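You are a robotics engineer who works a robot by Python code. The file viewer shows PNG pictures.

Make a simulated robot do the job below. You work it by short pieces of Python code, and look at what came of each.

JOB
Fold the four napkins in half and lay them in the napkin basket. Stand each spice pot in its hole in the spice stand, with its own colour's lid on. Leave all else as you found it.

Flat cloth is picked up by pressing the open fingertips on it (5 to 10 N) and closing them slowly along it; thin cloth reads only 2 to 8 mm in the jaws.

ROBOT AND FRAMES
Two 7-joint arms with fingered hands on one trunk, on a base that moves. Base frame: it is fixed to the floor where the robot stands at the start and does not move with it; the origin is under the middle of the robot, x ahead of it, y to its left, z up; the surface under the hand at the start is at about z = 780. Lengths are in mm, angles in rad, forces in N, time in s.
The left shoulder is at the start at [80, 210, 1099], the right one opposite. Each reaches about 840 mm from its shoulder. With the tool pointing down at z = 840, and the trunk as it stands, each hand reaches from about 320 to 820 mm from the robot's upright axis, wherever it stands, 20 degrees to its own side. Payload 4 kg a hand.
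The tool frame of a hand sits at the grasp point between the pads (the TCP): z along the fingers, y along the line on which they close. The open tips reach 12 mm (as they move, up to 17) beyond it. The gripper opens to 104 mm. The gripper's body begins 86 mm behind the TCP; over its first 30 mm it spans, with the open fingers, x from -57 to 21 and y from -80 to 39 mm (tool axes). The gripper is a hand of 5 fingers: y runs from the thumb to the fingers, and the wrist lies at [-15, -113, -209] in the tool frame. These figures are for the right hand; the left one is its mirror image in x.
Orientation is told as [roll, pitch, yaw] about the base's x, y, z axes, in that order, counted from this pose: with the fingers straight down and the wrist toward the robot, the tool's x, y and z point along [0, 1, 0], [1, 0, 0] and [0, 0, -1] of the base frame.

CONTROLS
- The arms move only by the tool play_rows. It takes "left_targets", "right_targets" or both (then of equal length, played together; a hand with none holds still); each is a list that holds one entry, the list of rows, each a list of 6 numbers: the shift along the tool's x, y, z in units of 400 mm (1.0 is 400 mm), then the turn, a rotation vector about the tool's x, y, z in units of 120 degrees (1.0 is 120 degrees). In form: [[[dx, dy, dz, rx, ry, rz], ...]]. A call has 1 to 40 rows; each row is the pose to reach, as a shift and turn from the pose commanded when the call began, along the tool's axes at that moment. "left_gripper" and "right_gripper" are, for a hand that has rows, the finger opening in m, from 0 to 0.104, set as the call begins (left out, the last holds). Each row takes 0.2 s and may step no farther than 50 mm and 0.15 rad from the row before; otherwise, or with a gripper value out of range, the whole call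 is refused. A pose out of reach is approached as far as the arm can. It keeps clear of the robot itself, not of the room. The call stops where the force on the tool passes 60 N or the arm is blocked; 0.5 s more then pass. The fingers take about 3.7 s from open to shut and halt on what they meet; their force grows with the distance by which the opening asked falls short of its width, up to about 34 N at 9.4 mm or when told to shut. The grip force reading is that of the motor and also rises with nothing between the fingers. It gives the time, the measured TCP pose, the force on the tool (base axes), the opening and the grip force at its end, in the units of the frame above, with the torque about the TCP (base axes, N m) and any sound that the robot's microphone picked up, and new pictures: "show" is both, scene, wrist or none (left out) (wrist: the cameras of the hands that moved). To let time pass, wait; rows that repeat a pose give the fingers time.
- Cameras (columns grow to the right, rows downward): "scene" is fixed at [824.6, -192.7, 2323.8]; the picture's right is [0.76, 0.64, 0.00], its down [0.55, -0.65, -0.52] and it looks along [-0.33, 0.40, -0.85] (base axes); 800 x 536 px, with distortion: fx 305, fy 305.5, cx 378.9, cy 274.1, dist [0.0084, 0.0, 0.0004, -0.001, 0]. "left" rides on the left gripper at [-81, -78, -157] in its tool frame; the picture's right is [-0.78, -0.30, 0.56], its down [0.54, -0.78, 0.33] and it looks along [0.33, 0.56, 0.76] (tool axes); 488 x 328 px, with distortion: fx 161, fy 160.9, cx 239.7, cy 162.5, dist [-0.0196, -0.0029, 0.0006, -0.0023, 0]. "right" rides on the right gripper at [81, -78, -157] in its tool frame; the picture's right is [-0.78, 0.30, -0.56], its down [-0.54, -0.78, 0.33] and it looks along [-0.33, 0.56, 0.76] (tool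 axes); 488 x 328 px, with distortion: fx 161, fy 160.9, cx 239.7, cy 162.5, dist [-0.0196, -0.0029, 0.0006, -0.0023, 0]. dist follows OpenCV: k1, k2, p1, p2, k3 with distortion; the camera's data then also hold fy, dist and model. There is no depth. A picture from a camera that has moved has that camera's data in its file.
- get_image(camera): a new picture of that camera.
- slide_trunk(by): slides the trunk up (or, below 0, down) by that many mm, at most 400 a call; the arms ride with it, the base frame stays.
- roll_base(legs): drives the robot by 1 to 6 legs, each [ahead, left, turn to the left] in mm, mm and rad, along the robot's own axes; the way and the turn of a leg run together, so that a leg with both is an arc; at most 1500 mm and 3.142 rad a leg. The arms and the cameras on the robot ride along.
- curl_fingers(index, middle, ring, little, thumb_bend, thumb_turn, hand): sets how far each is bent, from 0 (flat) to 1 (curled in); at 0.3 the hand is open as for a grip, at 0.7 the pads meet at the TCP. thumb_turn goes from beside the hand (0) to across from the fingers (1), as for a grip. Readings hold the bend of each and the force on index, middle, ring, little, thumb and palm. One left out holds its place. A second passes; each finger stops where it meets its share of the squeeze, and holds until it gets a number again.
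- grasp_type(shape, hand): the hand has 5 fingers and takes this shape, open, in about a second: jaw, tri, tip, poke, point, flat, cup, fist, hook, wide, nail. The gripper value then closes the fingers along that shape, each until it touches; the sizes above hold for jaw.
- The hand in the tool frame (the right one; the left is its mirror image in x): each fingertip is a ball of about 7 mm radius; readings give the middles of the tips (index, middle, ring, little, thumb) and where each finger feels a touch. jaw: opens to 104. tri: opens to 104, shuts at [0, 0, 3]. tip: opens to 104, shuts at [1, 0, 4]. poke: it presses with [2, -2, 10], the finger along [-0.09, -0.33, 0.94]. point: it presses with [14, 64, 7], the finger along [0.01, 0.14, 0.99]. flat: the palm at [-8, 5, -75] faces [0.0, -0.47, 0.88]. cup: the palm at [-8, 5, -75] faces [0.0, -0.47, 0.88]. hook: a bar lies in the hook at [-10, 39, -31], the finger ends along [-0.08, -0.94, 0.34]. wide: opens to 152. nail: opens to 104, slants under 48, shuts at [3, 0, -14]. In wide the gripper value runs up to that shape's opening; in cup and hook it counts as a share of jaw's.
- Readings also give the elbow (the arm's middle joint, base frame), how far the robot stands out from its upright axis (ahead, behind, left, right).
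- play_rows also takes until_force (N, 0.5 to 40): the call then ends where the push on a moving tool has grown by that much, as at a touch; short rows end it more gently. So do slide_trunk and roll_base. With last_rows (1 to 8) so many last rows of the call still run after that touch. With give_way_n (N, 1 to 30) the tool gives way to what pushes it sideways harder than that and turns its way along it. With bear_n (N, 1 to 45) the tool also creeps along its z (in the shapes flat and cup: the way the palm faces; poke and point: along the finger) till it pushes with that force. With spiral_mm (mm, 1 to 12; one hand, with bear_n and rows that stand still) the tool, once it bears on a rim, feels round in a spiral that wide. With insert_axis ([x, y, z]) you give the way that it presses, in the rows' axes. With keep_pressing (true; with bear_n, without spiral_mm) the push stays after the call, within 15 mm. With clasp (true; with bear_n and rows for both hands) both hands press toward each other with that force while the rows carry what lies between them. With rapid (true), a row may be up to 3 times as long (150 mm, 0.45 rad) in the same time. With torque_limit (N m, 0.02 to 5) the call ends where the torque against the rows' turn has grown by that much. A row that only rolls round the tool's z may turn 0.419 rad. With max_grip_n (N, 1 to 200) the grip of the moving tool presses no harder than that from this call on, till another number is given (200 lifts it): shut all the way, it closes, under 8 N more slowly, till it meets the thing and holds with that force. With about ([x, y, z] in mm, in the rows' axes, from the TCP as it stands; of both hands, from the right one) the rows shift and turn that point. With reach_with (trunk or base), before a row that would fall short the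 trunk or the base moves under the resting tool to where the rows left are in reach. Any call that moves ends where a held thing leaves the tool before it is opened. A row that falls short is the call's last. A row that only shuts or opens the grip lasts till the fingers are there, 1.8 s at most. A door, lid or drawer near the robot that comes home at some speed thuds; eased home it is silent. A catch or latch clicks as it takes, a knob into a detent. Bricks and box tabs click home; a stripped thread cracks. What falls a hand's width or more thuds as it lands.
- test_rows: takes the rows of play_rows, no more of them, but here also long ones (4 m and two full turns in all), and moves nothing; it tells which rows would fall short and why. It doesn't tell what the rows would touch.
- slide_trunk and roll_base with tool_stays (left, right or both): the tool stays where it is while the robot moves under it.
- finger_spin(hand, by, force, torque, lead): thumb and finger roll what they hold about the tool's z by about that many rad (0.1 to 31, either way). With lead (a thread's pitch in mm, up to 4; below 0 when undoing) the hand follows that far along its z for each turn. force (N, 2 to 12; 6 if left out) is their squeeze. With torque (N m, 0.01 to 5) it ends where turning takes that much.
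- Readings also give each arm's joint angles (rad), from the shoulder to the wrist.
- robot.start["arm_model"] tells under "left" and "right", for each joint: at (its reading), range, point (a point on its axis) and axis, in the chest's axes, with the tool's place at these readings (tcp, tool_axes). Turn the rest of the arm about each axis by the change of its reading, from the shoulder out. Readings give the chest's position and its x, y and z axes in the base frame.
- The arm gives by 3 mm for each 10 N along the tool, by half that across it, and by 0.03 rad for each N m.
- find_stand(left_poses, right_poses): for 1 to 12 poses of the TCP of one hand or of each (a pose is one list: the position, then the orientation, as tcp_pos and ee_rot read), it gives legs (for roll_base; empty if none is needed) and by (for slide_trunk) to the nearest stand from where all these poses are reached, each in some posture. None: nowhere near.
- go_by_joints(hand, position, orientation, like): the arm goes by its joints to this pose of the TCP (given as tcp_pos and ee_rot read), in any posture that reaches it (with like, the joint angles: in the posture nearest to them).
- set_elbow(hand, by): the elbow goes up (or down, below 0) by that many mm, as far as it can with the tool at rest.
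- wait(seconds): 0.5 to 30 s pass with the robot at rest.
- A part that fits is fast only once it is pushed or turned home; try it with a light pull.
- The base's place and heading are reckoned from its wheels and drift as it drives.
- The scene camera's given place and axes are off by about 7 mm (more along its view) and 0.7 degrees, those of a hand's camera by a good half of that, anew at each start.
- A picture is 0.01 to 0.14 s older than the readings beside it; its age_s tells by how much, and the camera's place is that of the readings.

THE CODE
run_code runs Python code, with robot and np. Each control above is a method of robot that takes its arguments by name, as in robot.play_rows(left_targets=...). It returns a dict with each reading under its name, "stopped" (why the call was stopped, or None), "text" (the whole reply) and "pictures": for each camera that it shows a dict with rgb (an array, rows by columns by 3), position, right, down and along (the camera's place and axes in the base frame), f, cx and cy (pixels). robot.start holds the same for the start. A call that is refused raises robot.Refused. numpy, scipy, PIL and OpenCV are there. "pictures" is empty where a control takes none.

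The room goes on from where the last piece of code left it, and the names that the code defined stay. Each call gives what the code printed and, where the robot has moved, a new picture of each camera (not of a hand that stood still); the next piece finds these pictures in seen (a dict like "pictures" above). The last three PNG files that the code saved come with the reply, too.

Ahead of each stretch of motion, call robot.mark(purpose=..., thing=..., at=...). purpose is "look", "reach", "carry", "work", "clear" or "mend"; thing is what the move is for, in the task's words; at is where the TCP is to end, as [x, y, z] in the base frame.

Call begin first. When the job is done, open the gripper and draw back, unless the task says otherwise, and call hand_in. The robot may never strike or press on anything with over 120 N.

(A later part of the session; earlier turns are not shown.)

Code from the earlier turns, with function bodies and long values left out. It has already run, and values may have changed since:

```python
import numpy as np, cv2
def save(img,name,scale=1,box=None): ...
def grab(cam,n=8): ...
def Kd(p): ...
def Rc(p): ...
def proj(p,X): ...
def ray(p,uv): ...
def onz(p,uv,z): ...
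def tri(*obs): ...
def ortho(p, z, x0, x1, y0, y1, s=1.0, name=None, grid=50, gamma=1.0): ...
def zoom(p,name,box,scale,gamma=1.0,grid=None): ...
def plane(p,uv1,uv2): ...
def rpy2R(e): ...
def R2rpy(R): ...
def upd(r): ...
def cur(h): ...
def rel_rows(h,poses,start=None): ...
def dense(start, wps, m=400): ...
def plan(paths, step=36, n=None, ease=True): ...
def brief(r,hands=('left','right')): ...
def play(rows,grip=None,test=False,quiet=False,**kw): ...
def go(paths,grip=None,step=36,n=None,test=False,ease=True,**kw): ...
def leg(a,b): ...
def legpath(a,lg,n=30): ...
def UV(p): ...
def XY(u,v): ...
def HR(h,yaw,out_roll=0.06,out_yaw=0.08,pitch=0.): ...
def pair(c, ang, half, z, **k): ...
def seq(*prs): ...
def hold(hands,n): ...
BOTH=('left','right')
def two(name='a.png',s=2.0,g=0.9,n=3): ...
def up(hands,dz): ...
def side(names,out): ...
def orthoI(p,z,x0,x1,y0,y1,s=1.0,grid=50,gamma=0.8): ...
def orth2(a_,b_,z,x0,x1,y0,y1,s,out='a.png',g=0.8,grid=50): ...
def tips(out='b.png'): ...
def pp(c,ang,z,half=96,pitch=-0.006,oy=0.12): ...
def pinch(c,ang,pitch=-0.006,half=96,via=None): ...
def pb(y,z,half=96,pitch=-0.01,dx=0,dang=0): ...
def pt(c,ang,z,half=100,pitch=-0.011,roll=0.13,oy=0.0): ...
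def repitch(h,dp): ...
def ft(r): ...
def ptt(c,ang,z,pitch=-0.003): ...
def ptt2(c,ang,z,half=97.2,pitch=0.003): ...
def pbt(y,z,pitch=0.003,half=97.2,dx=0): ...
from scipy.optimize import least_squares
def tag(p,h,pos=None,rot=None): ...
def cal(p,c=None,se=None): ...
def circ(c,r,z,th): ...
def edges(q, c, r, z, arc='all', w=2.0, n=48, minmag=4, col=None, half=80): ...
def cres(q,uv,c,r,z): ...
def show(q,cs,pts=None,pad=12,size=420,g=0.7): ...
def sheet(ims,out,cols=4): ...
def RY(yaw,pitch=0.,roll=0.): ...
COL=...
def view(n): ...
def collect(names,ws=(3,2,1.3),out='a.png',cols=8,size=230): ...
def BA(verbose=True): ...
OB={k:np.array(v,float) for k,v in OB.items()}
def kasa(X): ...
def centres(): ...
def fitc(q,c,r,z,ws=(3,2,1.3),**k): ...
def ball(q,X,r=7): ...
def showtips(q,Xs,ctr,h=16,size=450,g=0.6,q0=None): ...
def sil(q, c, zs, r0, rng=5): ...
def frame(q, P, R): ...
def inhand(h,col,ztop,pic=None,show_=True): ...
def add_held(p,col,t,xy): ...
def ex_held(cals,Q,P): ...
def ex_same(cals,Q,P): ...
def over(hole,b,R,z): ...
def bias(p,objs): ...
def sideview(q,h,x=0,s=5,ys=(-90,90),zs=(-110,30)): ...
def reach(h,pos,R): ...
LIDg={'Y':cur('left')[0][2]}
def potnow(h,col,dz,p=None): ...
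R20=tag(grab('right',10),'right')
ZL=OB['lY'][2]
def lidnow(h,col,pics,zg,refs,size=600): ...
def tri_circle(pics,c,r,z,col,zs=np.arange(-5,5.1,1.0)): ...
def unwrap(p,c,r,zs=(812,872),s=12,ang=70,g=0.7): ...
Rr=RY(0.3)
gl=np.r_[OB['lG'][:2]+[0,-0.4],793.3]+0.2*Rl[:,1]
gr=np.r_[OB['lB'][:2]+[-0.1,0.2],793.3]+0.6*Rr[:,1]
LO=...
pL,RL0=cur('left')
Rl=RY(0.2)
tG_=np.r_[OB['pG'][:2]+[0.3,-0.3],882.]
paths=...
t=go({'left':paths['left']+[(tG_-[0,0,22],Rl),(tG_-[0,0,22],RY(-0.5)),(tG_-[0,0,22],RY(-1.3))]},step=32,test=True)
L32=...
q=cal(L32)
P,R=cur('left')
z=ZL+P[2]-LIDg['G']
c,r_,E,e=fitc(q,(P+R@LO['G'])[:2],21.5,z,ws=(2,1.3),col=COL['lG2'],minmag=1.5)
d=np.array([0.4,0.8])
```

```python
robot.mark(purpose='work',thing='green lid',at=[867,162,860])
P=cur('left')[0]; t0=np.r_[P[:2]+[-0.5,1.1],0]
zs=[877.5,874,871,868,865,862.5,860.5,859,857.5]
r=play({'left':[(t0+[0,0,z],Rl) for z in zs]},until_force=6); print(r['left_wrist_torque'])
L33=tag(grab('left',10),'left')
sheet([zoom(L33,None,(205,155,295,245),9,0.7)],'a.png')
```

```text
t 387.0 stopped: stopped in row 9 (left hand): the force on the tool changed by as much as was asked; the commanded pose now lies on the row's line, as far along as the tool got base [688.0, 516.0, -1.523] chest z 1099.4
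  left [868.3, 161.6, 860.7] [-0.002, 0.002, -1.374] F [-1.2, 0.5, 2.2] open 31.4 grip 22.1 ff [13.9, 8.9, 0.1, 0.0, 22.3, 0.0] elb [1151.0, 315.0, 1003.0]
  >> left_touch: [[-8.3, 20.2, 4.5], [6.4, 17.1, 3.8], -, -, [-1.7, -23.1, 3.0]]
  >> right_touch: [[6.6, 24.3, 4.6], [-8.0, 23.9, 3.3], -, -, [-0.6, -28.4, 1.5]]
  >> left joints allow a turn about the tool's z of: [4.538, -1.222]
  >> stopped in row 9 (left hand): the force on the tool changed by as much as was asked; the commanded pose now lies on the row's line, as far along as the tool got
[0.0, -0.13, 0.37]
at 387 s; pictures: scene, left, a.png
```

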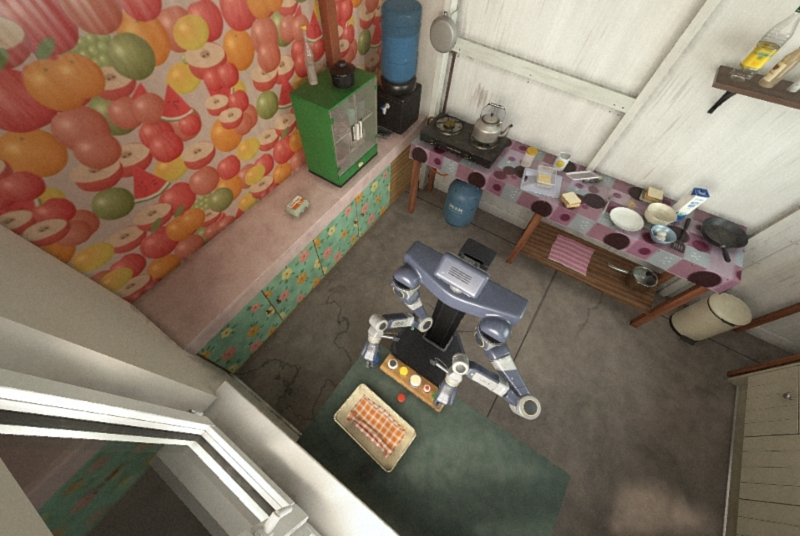

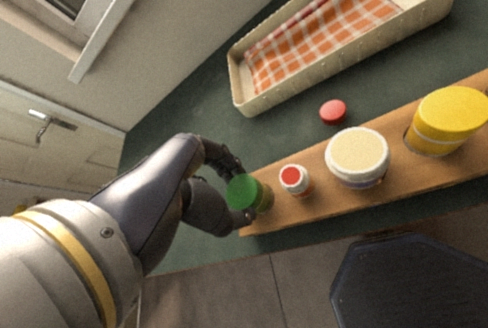

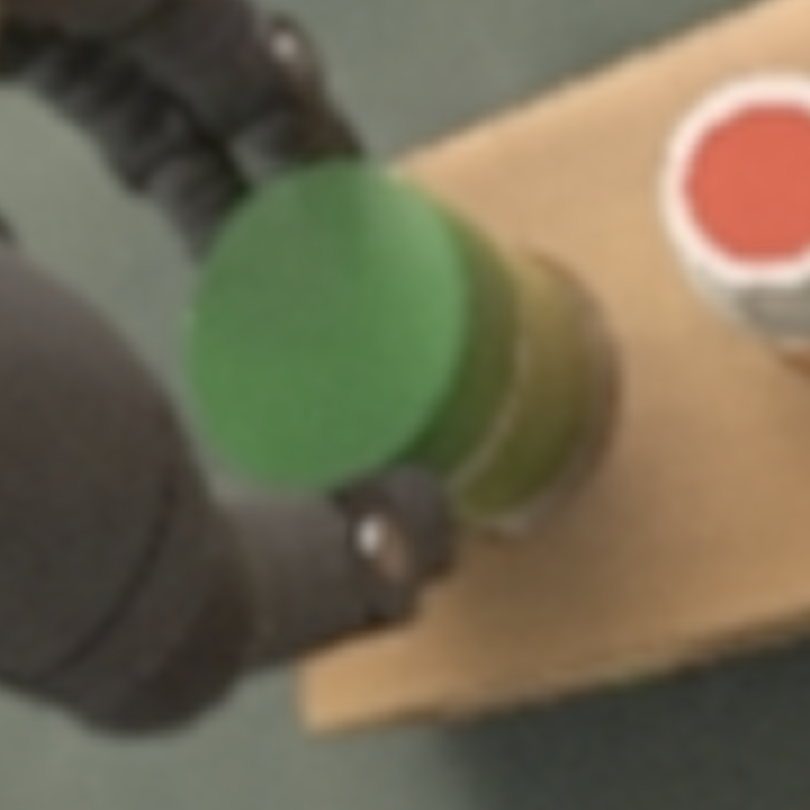

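```python
P,R=cur('left'); C=P+R@np.r_[LO['G'][:2],0]
rows=[]
for y in np.linspace(0.2,-1.25,12)[1:]:
    Ry=RY(y); rows.append((C-Ry@np.r_[LO['G'][:2],0],Ry))
r=play({'left':rows},bear_n=4,grip={'left':0},max_grip_n=32); print(r['left_wrist_torque'])
r=play(hold(['left'],5),bear_n=22); Fz=r['left_ft_force'][2]
L34=tag(grab('left',10),'left')
P,R=cur('left')
r=play({'left':[(P+[0,0,dz],R) for dz in np.array([0.3,0.6,0.85,1.0])*(Fz*0.5+6)]})
L35=tag(grab('left',10),'left')
sheet([zoom(L34,None,(205,155,295,245),9,0.7),zoom(L35,None,(205,155,295,245),9,0.7)],'a.png')
```

```text
t 389.6 stopped: None base [688.0, 516.0, -1.523] chest z 1099.4
  left [866.6, 160.6, 860.2] [0.004, -0.002, -2.815] F [-0.4, 0.8, 2.3] open 28.8 grip 31.7 ff [18.7, 16.4, 0.0, 0.1, 32.5, 0.0] elb [1188.0, 398.0, 1036.0]
  >> left_touch: [[-7.6, 20.2, 3.8], [5.9, 18.0, 3.5], -, -, [-1.5, -21.7, 2.1]]
  >> right_touch: [[7.2, 24.6, 2.9], [-7.7, 24.0, 3.0], -, -, [-0.9, -27.6, 2.1]]
  >> left joints allow a turn about the tool's z of: [2.967, -2.618]
[-0.2, 0.23, 0.19]
t 390.8 stopped: None base [688.0, 516.1, -1.523] chest z 1099.4
  left [865.9, 160.9, 858.4] [0.005, -0.007, -2.817] F [1.4, 2.6, 21.3] open 29.5 grip 31.6 ff [18.4, 14.5, 0.0, 0.0, 34.3, 0.0] elb [1188.0, 398.0, 1034.0]
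  >> left_mean force: [0.66, 1.74, 16.67]
  >> left_touch: [[-7.1, 19.7, 3.3], [8.0, 16.8, 3.3], -, -, [0.1, -22.0, 2.9]]
  >> right_mean force: [-1.04, 0.68, -0.61]
  >> right_touch: [[7.5, 24.0, 2.1], [-8.1, 23.9, 3.6], -, -, [-1.5, -27.6, 1.6]]
  >> left joints allow a turn about the tool's z of: [2.967, -2.618]
t 392.5 stopped: None base [688.0, 516.0, -1.523] chest z 1099.4
  left [866.9, 160.8, 865.8] [0.0, 0.005, -2.815] F [-0.3, 0.4, -2.2] open 29.0 grip 31.9 ff [16.8, 14.7, 0.0, 0.0, 30.6, 0.0] elb [1188.0, 395.0, 1038.0]
  >> left_touch: [[-7.2, 20.4, 4.0], [8.3, 17.3, 2.8], -, -, [0.2, -22.0, 3.0]]
  >> right_touch: [[6.9, 23.4, 2.4], [-7.5, 24.1, 3.0], -, -, [-1.5, -27.6, 2.2]]
  >> left joints allow a turn about the tool's z of: [2.967, -2.618]
at 392 s; pictures: scene, left, a.png
```

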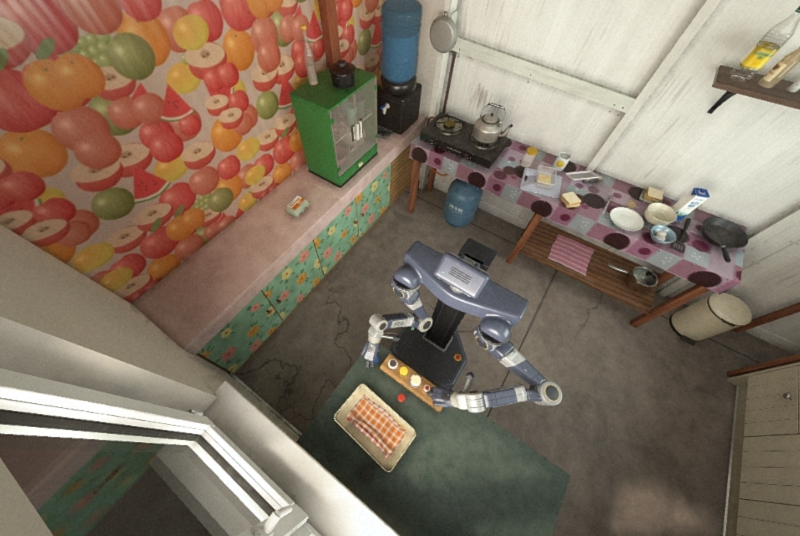

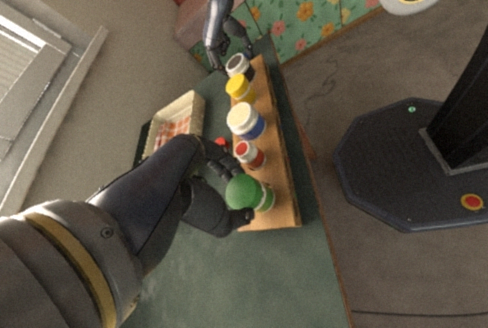

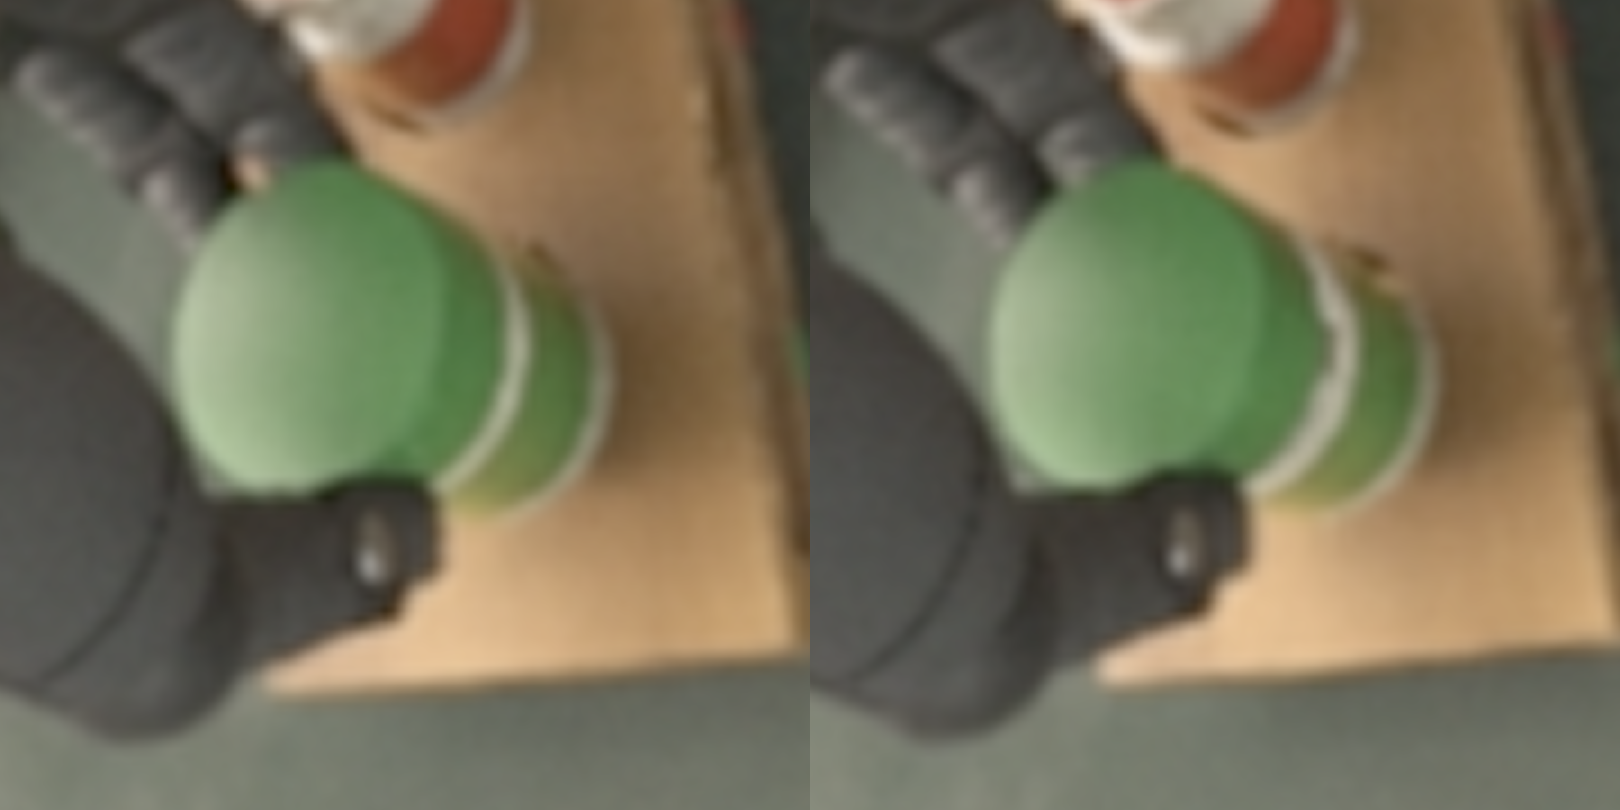

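```python
P,R=cur('left')
r=play({'left':[(P+[0,0.3,dz],R) for dz in (-3,-5.5,-7,-8.5)]},until_force=8)
robot.mark(purpose='clear',thing='green lid',at=[867,158,895])
r=play(hold(['left'],2),grip={'left':45},quiet=True); print(r['left_finger forces'],r['left_opening'])
P,R=cur('left')
r=go({'left':[(P+[0,0,18],R),(P+[0,-4,36],R)]},n=3)
L36=tag(grab('left',10),'left')
sheet([zoom(L36,None,(205,120,325,240),7,0.7)],'a.png')
bias(L36,['pR','pB'])
Rk=RY(-0.25,-0.06)
print(reach('left',np.r_[OB['lK'][:2],793],Rk)); print(reach('left',[614,156,858],RY(-0.5,-0.06))); print(reach('right',[744,160,858],RY(0.3)))
```

```text
t 394.0 stopped: stopped in row 4 (left hand): the force on the tool changed by as much as was asked; the commanded pose now lies on the row's line, as far along as the tool got base [688.0, 516.0, -1.523] chest z 1099.4
  left [866.2, 160.7, 860.3] [-0.002, 0.0, -2.813] F [-1.2, -0.3, 1.0] open 28.4 grip 32.0 ff [16.5, 16.7, 0.0, 0.0, 31.5, 0.1] elb [1187.0, 397.0, 1033.0]
  >> left_touch: [[-8.3, 19.5, 3.2], [5.6, 17.9, 2.8], -, -, [0.1, -22.4, 3.6]]
  >> right_touch: [[6.8, 23.5, 3.2], [-7.9, 24.1, 3.1], -, -, [-0.7, -27.7, 1.8]]
  >> left joints allow a turn about the tool's z of: [2.967, -2.618]
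  >> stopped in row 4 (left hand): the force on the tool changed by as much as was asked; the commanded pose now lies on the row's line, as far along as the tool got
[0.1, 0.1, 0.0, 0.0, 0.0, 0.0] 45.4
t 396.6 stopped: None base [688.0, 516.0, -1.523] chest z 1099.4
  left [866.3, 157.1, 896.2] [-0.002, 0.0, -2.813] F [-0.6, 1.2, 0.0] open 45.2 grip 0.1 ff [0.0, 0.0, 0.0, 0.0, 0.0, 0.0] elb [1188.0, 387.0, 1049.0]
  >> right_touch: [[7.4, 22.9, 3.5], [-6.7, 24.1, 2.3], -, -, [-0.5, -28.1, 2.2]]
  >> left joints allow a turn about the tool's z of: [2.967, -2.793]
left pR [-1.7 -0.1] -0.0 48
left pB [ 0.4 -0.6] -0.9 48
every row is in reach
every row is in reach
every row is in reach
at 397 s; pictures: scene, left, a.png
```

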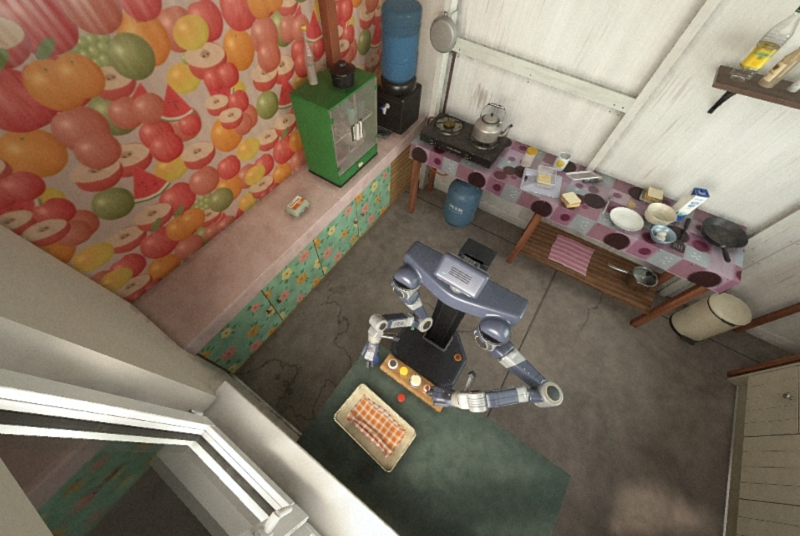

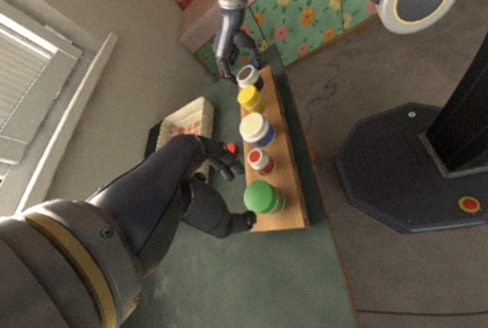

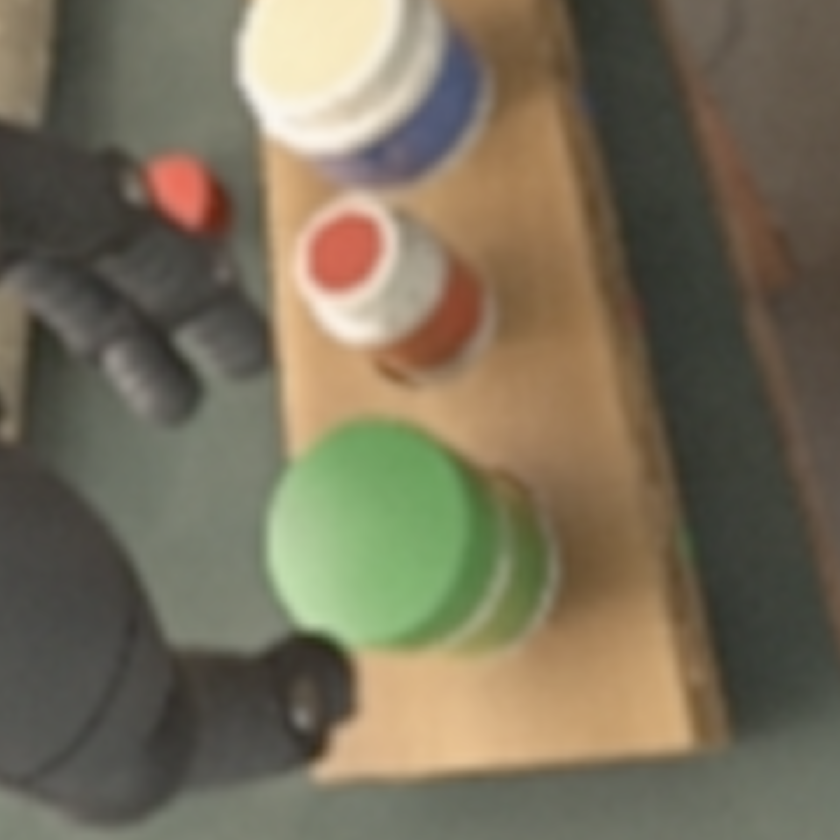

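```python
robot.mark(purpose='carry',thing='blue lid (left hand reaches for the black lid)',at=[744,160,860])
Rl=RY(-0.25,-0.055); Rr=RY(0.3)
gl=np.r_[OB['lK'][:2]+[-0.3,-1.5],842.]
tB_=np.r_[OB['pB'][:2]+[0.2,0.3],884.]; tB_[:2]-=(Rr@np.r_[LO['B'][:2],0])[:2]
pR=cur('right')[0]
paths={'left':[(np.array([860,80,905.]),RY(-1.0,-0.01)),(np.array([838,-50,905.]),RY(-0.6,-0.03)),(gl+[8,70,52],RY(-0.3,-0.05)),(gl+[0,8,24],Rl),(gl,Rl)],
       'right':[(pR+[0,0,55],Rr),(np.array([560,135,895.]),Rr),(np.array([660,150,903.]),Rr),(tB_+[-12,-2,10],Rr),(tB_,Rr)]}
t=go({'left':paths['left']+[(gl-[0,0,49],Rl)],'right':paths['right']+[(tB_-[0,0,26],Rr)]},step=34,test=True)
if t['text'].startswith('every'):
    r=go(paths,step=34,grip={'left':56,'right':0},max_grip_n=24)
    L37=tag(grab('left',12),'left');R37=tag(grab('right',12),'right')
    o=lidnow('right','B',[R37],LIDg['B'],[['pR']],700); bias(L37,['lK'])
    side([orthoI(cal(L37),824,720,880,-310,-170,5,10,0.7)],'b.png')
    P,R=cur('right'); print((P+R@LO['B']).round(1))
```

```text
every row is in reach
left fingertips at the last pose, as now bent (base frame): [[776.0, -290.0, 792.0], [793.0, -294.0, 792.0], [818.0, -259.0, 849.0], [830.0, -260.0, 856.0], [800.0, -233.0, 789.0]]
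right fingertips at the last pose, as now bent (base frame): [[760.0, 135.0, 854.0], [744.0, 130.0, 854.0], [718.0, 156.0, 924.0], [706.0, 154.0, 929.0], [733.0, 192.0, 855.0]]
t 400.7 stopped: None base [688.0, 516.0, -1.523] chest z 1099.0
  left [791.4, -263.0, 843.0] [0.01, -0.056, -1.827] F [0.0, 0.6, 0.5] open 54.3 grip 0.1 ff [0.1, 0.0, 0.0, 0.0, 0.0, 0.0] elb [912.0, 147.0, 1066.0]
  right [743.5, 159.3, 883.9] [0.002, 0.0, -1.274] F [-1.7, 1.8, 1.4] open 40.9 grip 24.1 ff [10.5, 13.5, 0.1, 0.0, 23.5, 0.0] elb [676.0, 474.0, 877.0]
  >> right_touch: [[7.3, 23.4, 3.0], [-9.5, 23.4, 3.8], -, -, [-0.8, -28.2, 2.5]]
  >> left joints allow a turn about the tool's z of: [0.0, -0.524]
  >> right joints allow a turn about the tool's z of: [1.222, -0.873]
right pR [-0.3  1.3] 0.5 48
   right lid top [742.7 159. ] r 26.4 e 0.33 minus bias [743.  157.7] pot [743.7 159.7]
left lK [-0.7  0. ] -0.2 31
[743.6 159.8 885.9]
at 401 s; pictures: scene, right, left, a.png, b.png
```

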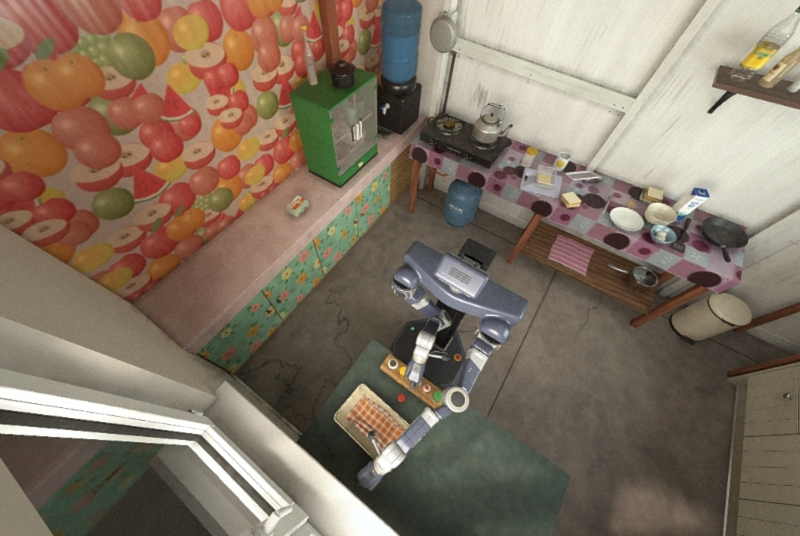

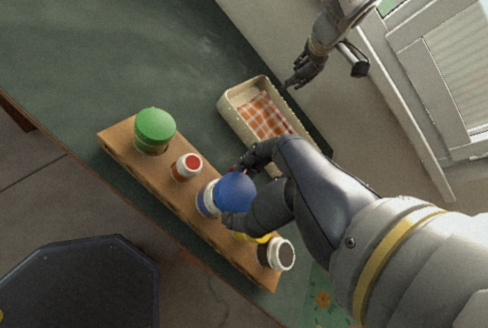

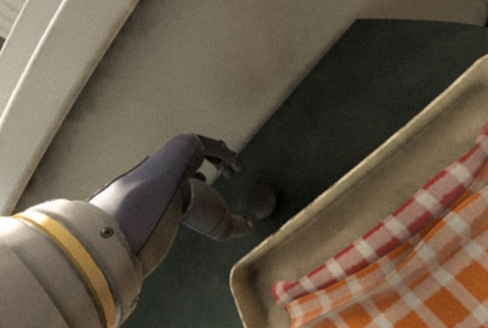

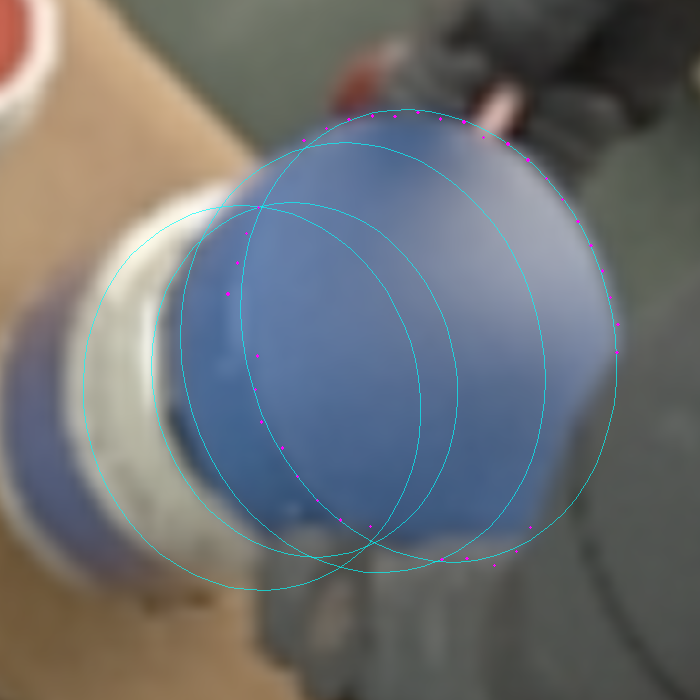

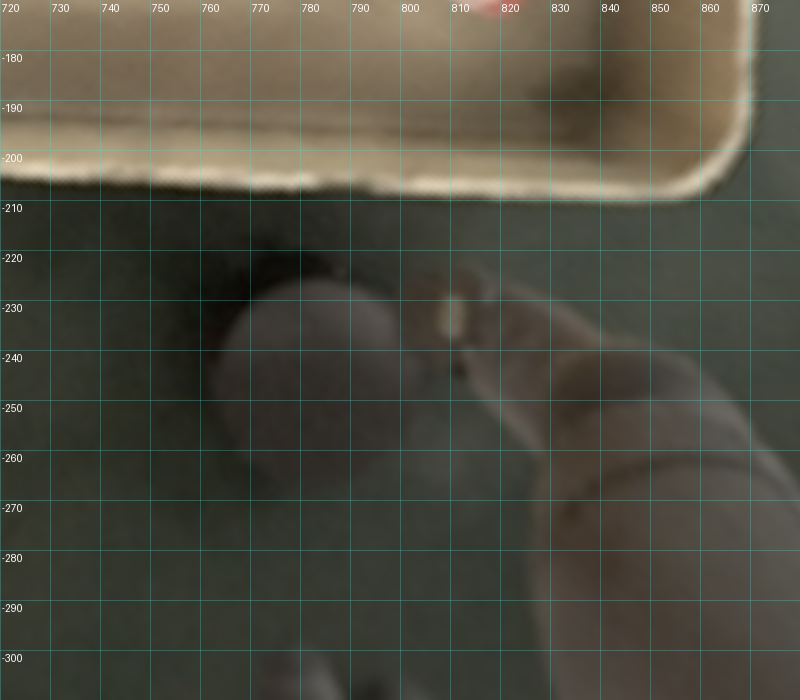

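```python
def arcfit(p,c,r,z,col,half=70,ws=(2.5,1.5),arc='near'):
    q=cal(p); c=np.array(c[:2],float)
    for w in ws:
        E=edges(q,c,r,z,arc=arc,w=w,half=half,col=col,minmag=2); X=onz(q,E,z)[:,:2]
        c=least_squares(lambda v:np.linalg.norm(X-v,axis=1)-r,c,loss='soft_l1',f_scale=0.3).x
    return c,E
for p in (R20,R37):
    c,E=arcfit(p,OB['pB'],25.5,842,(-1,-1,-0.5)); print('band top',c.round(1),len(E))
bias(R37,['pK']); bias(R20,['pK'])
P,R=cur('right'); dz=P[2]-LIDg['B']
c1,E1=arcfit(R37,(743.6,159.8),26.8,779.8+dz,(1,0.8,0.3),half=60); print('lid bottom',c1.round(1))
c2,E2=arcfit(R37,(743.6,159.8),26.5,ZL+dz,(-1,-1,-1),arc=(100,200)); print('lid top far',c2.round(1))
q=cal(R37); sheet([show(q,[(c,25.5,842),(c1,26.8,779.8+dz),((743.6,159.8),26.5,ZL+dz)],np.vstack([E,E1,E2]),pad=8,size=800)],'a.png')
```

```text
band top [742.7 160.2] 21
band top [744.7 160.8] 22
right pK [0.8 0.6] 0.0 48
right pK [-0.8  0.7] -0.0 48
lid bottom [743.2 161.2]
lid top far [745.1 158. ]
at 401 s; pictures: a.png
```

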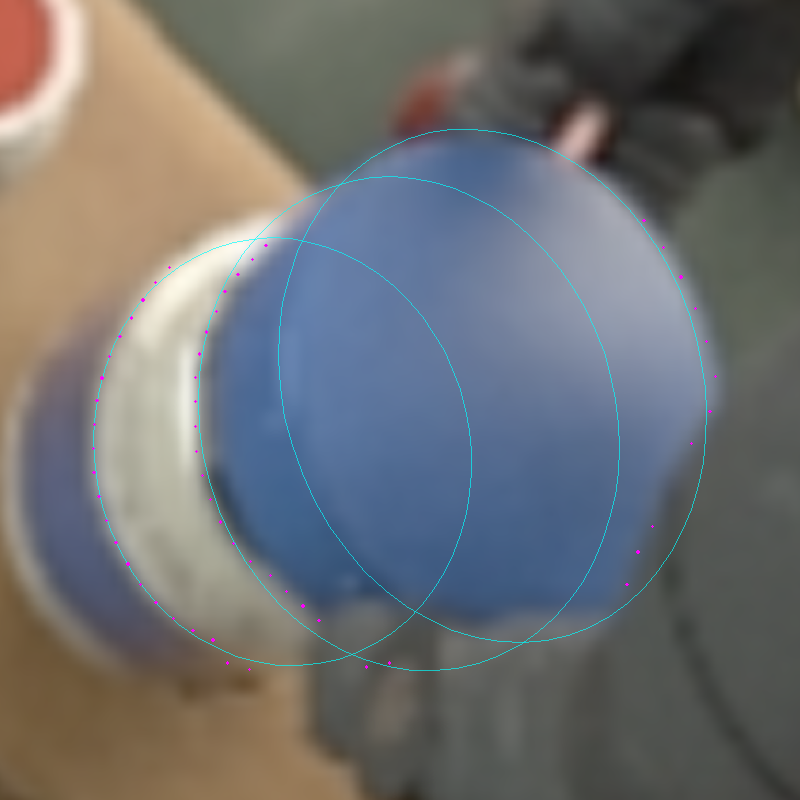

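```python
robot.mark(purpose='work',thing='blue lid (left hand reaches for the black lid)',at=[745,160,861])
P=cur('right')[0]; t0=np.r_[P[:2]+[1.6,1.0],0]
zs=[882,880,878,876,873.5,871,868.5,866,863.5,861.5,860,858.5]
g0=np.r_[OB['lK'][:2]+[-0.3,-1.2],0]
zl_=[838,833,828,823,818,813,808,803,798.5,795,793.4,793.4]
r=play({'right':[(t0+[0,0,z],Rr) for z in zs],'left':[(g0+[0,0,z],Rl) for z in zl_]},until_force=7)
L38=tag(grab('left',10),'left');R38=tag(grab('right',10),'right')
sheet([zoom(L38,None,(195,140,305,250),7,0.55),zoom(R38,None,(180,140,290,250),7,0.7)],'a.png')
```

```text
t 403.7 stopped: None base [688.0, 516.0, -1.523] chest z 1099.9
  right [745.5, 160.3, 860.6] [0.002, -0.003, -1.267] F [-0.6, 1.2, 3.8] open 41.0 grip 24.0 ff [10.8, 13.2, 0.0, 0.1, 23.8, 0.1] elb [647.0, 471.0, 855.0]
  left [792.3, -260.9, 794.5] [-0.002, -0.054, -1.819] F [0.6, 1.3, 2.3] open 54.2 grip 0.1 ff [0.0, 0.1, 0.1, 0.0, 1.0, 0.1] elb [893.0, 151.0, 1044.0]
  >> left_touch: [-, -, -, -, [-2.7, -40.1, 11.4]]
  >> right_touch: [[6.2, 24.4, 2.9], [-8.9, 24.3, 2.4], -, -, [-1.2, -28.5, 1.8]]
  >> left joints allow a turn about the tool's z of: [0.0, -0.349]
  >> right joints allow a turn about the tool's z of: [1.047, -1.047]
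at 404 s; pictures: scene, right, left, a.png
```

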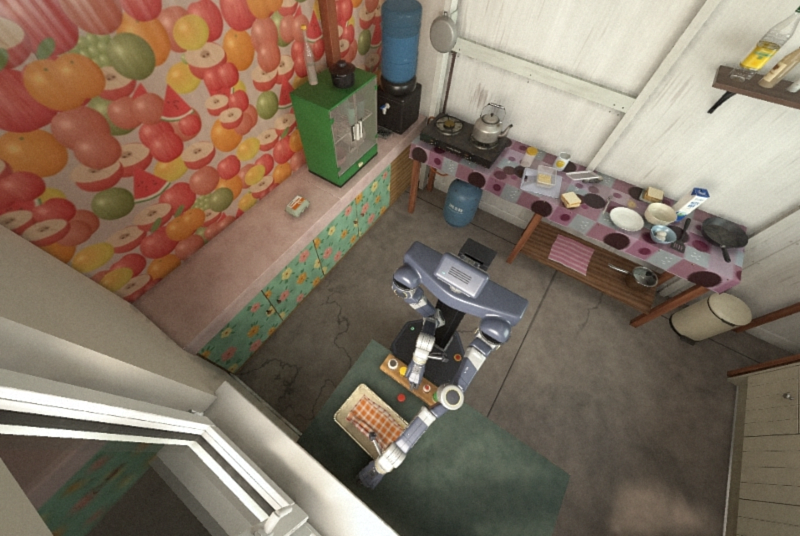

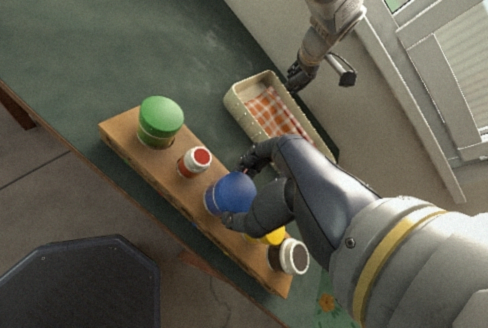

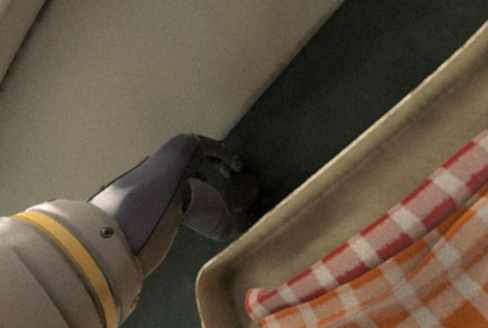

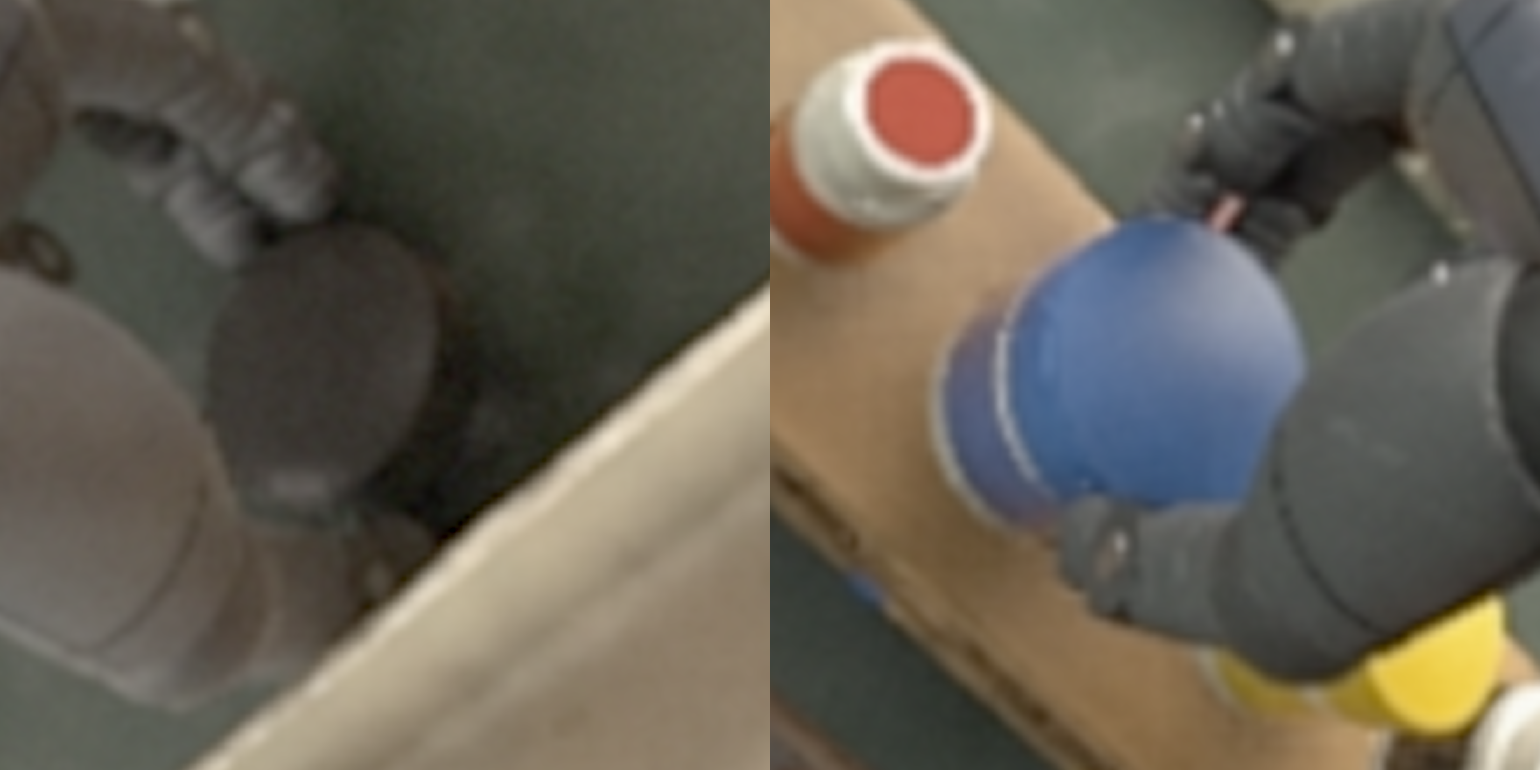

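```python
r=play(hold(['right'],3),bear_n=15); Fz=r['right_ft_force'][2]
P,R=cur('right'); Pl,Rl_=cur('left')
r=play({'right':[(P+[0,0,Fz*0.4],R)]*2},quiet=True)
r=play({'right':[cur('right')]*4,'left':[(Pl+[0,-0.5,1.2],Rl_)]*4},grip={'right':64,'left':0},max_grip_n=7.8)
print(r['left_fingertips'])
LIDg['K']=cur('left')[0][2]; RK=cur('left')[1]
L39=tag(grab('left',16),'left')
q=cal(L39); P,R=cur('left'); c3,r3,E,e=fitc(q,P[:2],23.5,ZL,ws=(2.5,1.3),col=None,minmag=1); print(c3,r3,e); LO['K']=R.T@(np.r_[c3,ZL]-P); print(LO['K'])
sheet([show(q,[(c3,r3,ZL),(c3,r3,779.8)],E,size=700,g=0.45)],'a.png')
```

```text
t 404.6 stopped: None base [688.0, 516.0, -1.523] chest z 1100.0
  right [745.7, 160.3, 859.5] [0.004, -0.009, -1.267] F [-1.0, -0.2, 14.9] open 41.4 grip 23.8 ff [11.6, 14.5, 0.0, 0.1, 24.5, 0.1] elb [644.0, 472.0, 853.0]
  >> left_mean force: [0.32, 1.61, 1.27]
  >> left_touch: [-, -, -, -, [-4.4, -41.4, 10.8]]
  >> right_mean force: [-0.84, 0.78, 11.71]
  >> right_touch: [[7.2, 24.5, 2.9], [-9.0, 23.9, 3.0], -, -, [-1.8, -28.0, 2.3]]
  >> right joints allow a turn about the tool's z of: [1.047, -1.047]
t 406.6 stopped: None base [688.0, 516.0, -1.523] chest z 1099.8
  right [744.9, 160.7, 859.7] [0.0, 0.002, -1.267] F [-0.1, 0.8, 0.3] open 64.5 grip 0.1 ff [0.0, 0.0, 0.0, 0.0, 0.1, 0.0] elb [646.0, 471.0, 855.0]
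  left [791.9, -261.6, 794.5] [-0.002, -0.056, -1.817] F [0.3, 1.6, 1.1] open 42.0 grip 7.4 ff [3.5, 2.6, 0.0, 0.0, 6.2, 0.0] elb [891.0, 151.0, 1044.0]
  >> left_mean force: [0.42, 1.77, 1.79]
  >> left_touch: [[-8.3, 21.9, 1.7], [8.2, 20.9, 3.4], -, -, [0.4, -25.2, 3.4]]
  >> right_mean force: [-0.3, 0.3, 1.08]
  >> left joints allow a turn about the tool's z of: [0.0, -0.349]
  >> right joints allow a turn about the tool's z of: [1.047, -1.047]
[[-8.5, 26.8, 4.4], [9.4, 27.4, 3.3], [24.9, -7.1, -57.4], [36.3, -7.9, -64.7], [-0.1, -30.7, 2.9]]
[ 791.921 -261.226] 23.69638700691707 0.33684540085932824
[-0.073 -0.314 -0.978]
at 407 s; pictures: scene, right, left, a.png
```

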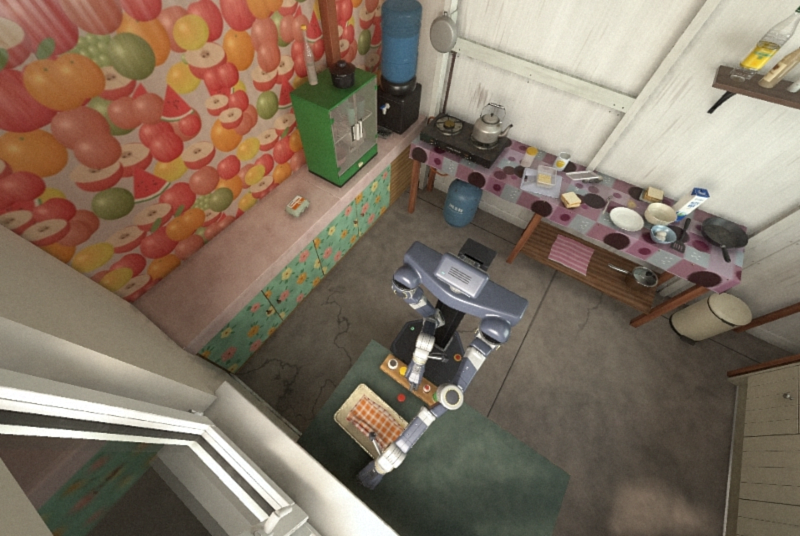

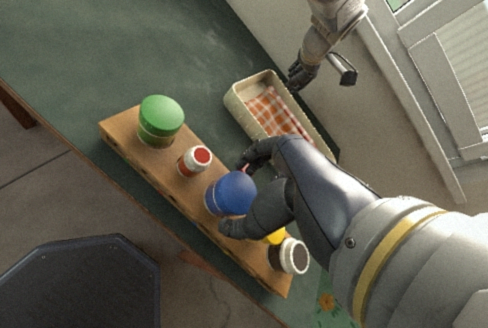

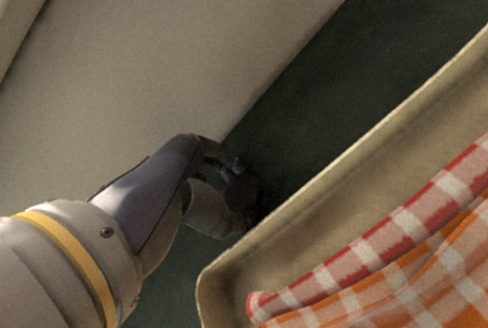

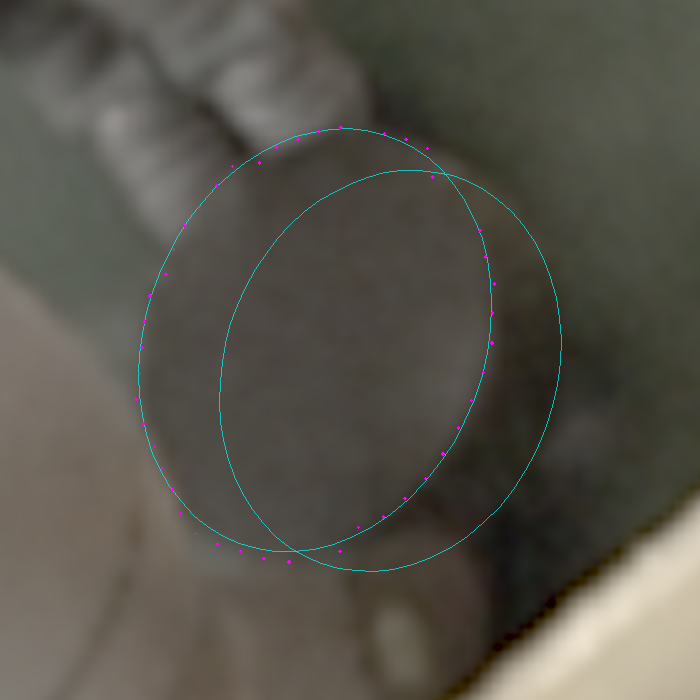

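```python
robot.mark(purpose='carry',thing='black lid',at=[614,156,862])
Rl=RY(-0.5,-0.056); Rr=RY(0.3)
pL=cur('left')[0]; pR=cur('right')[0]
tK_=np.r_[OB['pK'][:2]+[0,-0.5],885.]; tK_[:2]-=(Rl@LO['K'])[:2]
paths={'left':[(pL+[0,0,45],RY(-0.25,-0.056)),(pL+[-8,40,92],RY(-0.27,-0.056)),(np.array([725,-90,905.]),RY(-0.36,-0.056)),(np.array([655,55,906.]),RY(-0.46,-0.056)),(tK_+[4,-14,12],Rl),(tK_,Rl)],
       'right':[(pR+[0,0,38],Rr),(np.array([690,152,908.]),Rr),(np.array([570,138,908.]),Rr),(np.array([470,126,895.]),Rr),(np.array([436,121,886.]),Rr),(np.array([430,120,884.]),Rr)]}
t=go({'left':paths['left']+[(tK_-[0,0,26],Rl)],'right':paths['right']+[(paths['right'][-1][0]+[0,0,1],Rr)]},step=34,test=True)
if t['text'].startswith('every'):
    r=go(paths,step=34,grip={'left':0},max_grip_n=22)
    L40=tag(grab('left',14),'left');R40=tag(grab('right',14),'right')
    side([zoom(L40,None,(190,130,330,270),5.5,0.6),zoom(R40,None,(10,10,150,150),5.5,0.6)],'b.png')
    P,R=cur('left'); print('lid by hand',(P+R@LO['K']).round(1))
```

```text
every row is in reach
left fingertips at the last pose, as now bent (base frame): [[595.0, 136.0, 855.0], [610.0, 127.0, 855.0], [642.0, 152.0, 915.0], [653.0, 148.0, 921.0], [630.0, 182.0, 853.0]]
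right fingertips at the last pose, as now bent (base frame): [[450.0, 86.0, 881.0], [433.0, 80.0, 881.0], [404.0, 119.0, 945.0], [392.0, 117.0, 950.0], [418.0, 159.0, 882.0]]
t 413.0 stopped: None base [688.0, 516.0, -1.523] chest z 1098.8
  left [655.1, 57.1, 904.9] [0.002, -0.056, -2.032] F [-0.2, -0.2, 0.4] open 37.1 grip 22.1 ff [10.6, 10.6, 0.0, 0.1, 21.3, 0.0] elb [1024.0, 175.0, 1131.0]
  right [461.3, 124.8, 893.0] [0.002, -0.003, -1.267] F [-0.7, 0.9, -0.4] open 64.4 grip 0.2 ff [0.0, 0.1, 0.1, 0.1, 0.0, 0.1] elb [213.0, 404.0, 959.0]
  >> left_touch: [[-8.5, 22.4, 2.9], [9.3, 20.5, 2.9], -, -, [1.7, -25.8, 3.4]]
  >> left hand out of reach, approached as far as the arm can: row 14 (row 14: the arm would meet the other arm; short by 16.0 mm and 0.0 rad)
  >> left joints allow a turn about the tool's z of: [3.491, -2.443]
  >> right joints allow a turn about the tool's z of: [2.094, -3.665]
lid by hand [655.2  57.5 905.9]
at 413 s; pictures: scene, right, left, b.png
```

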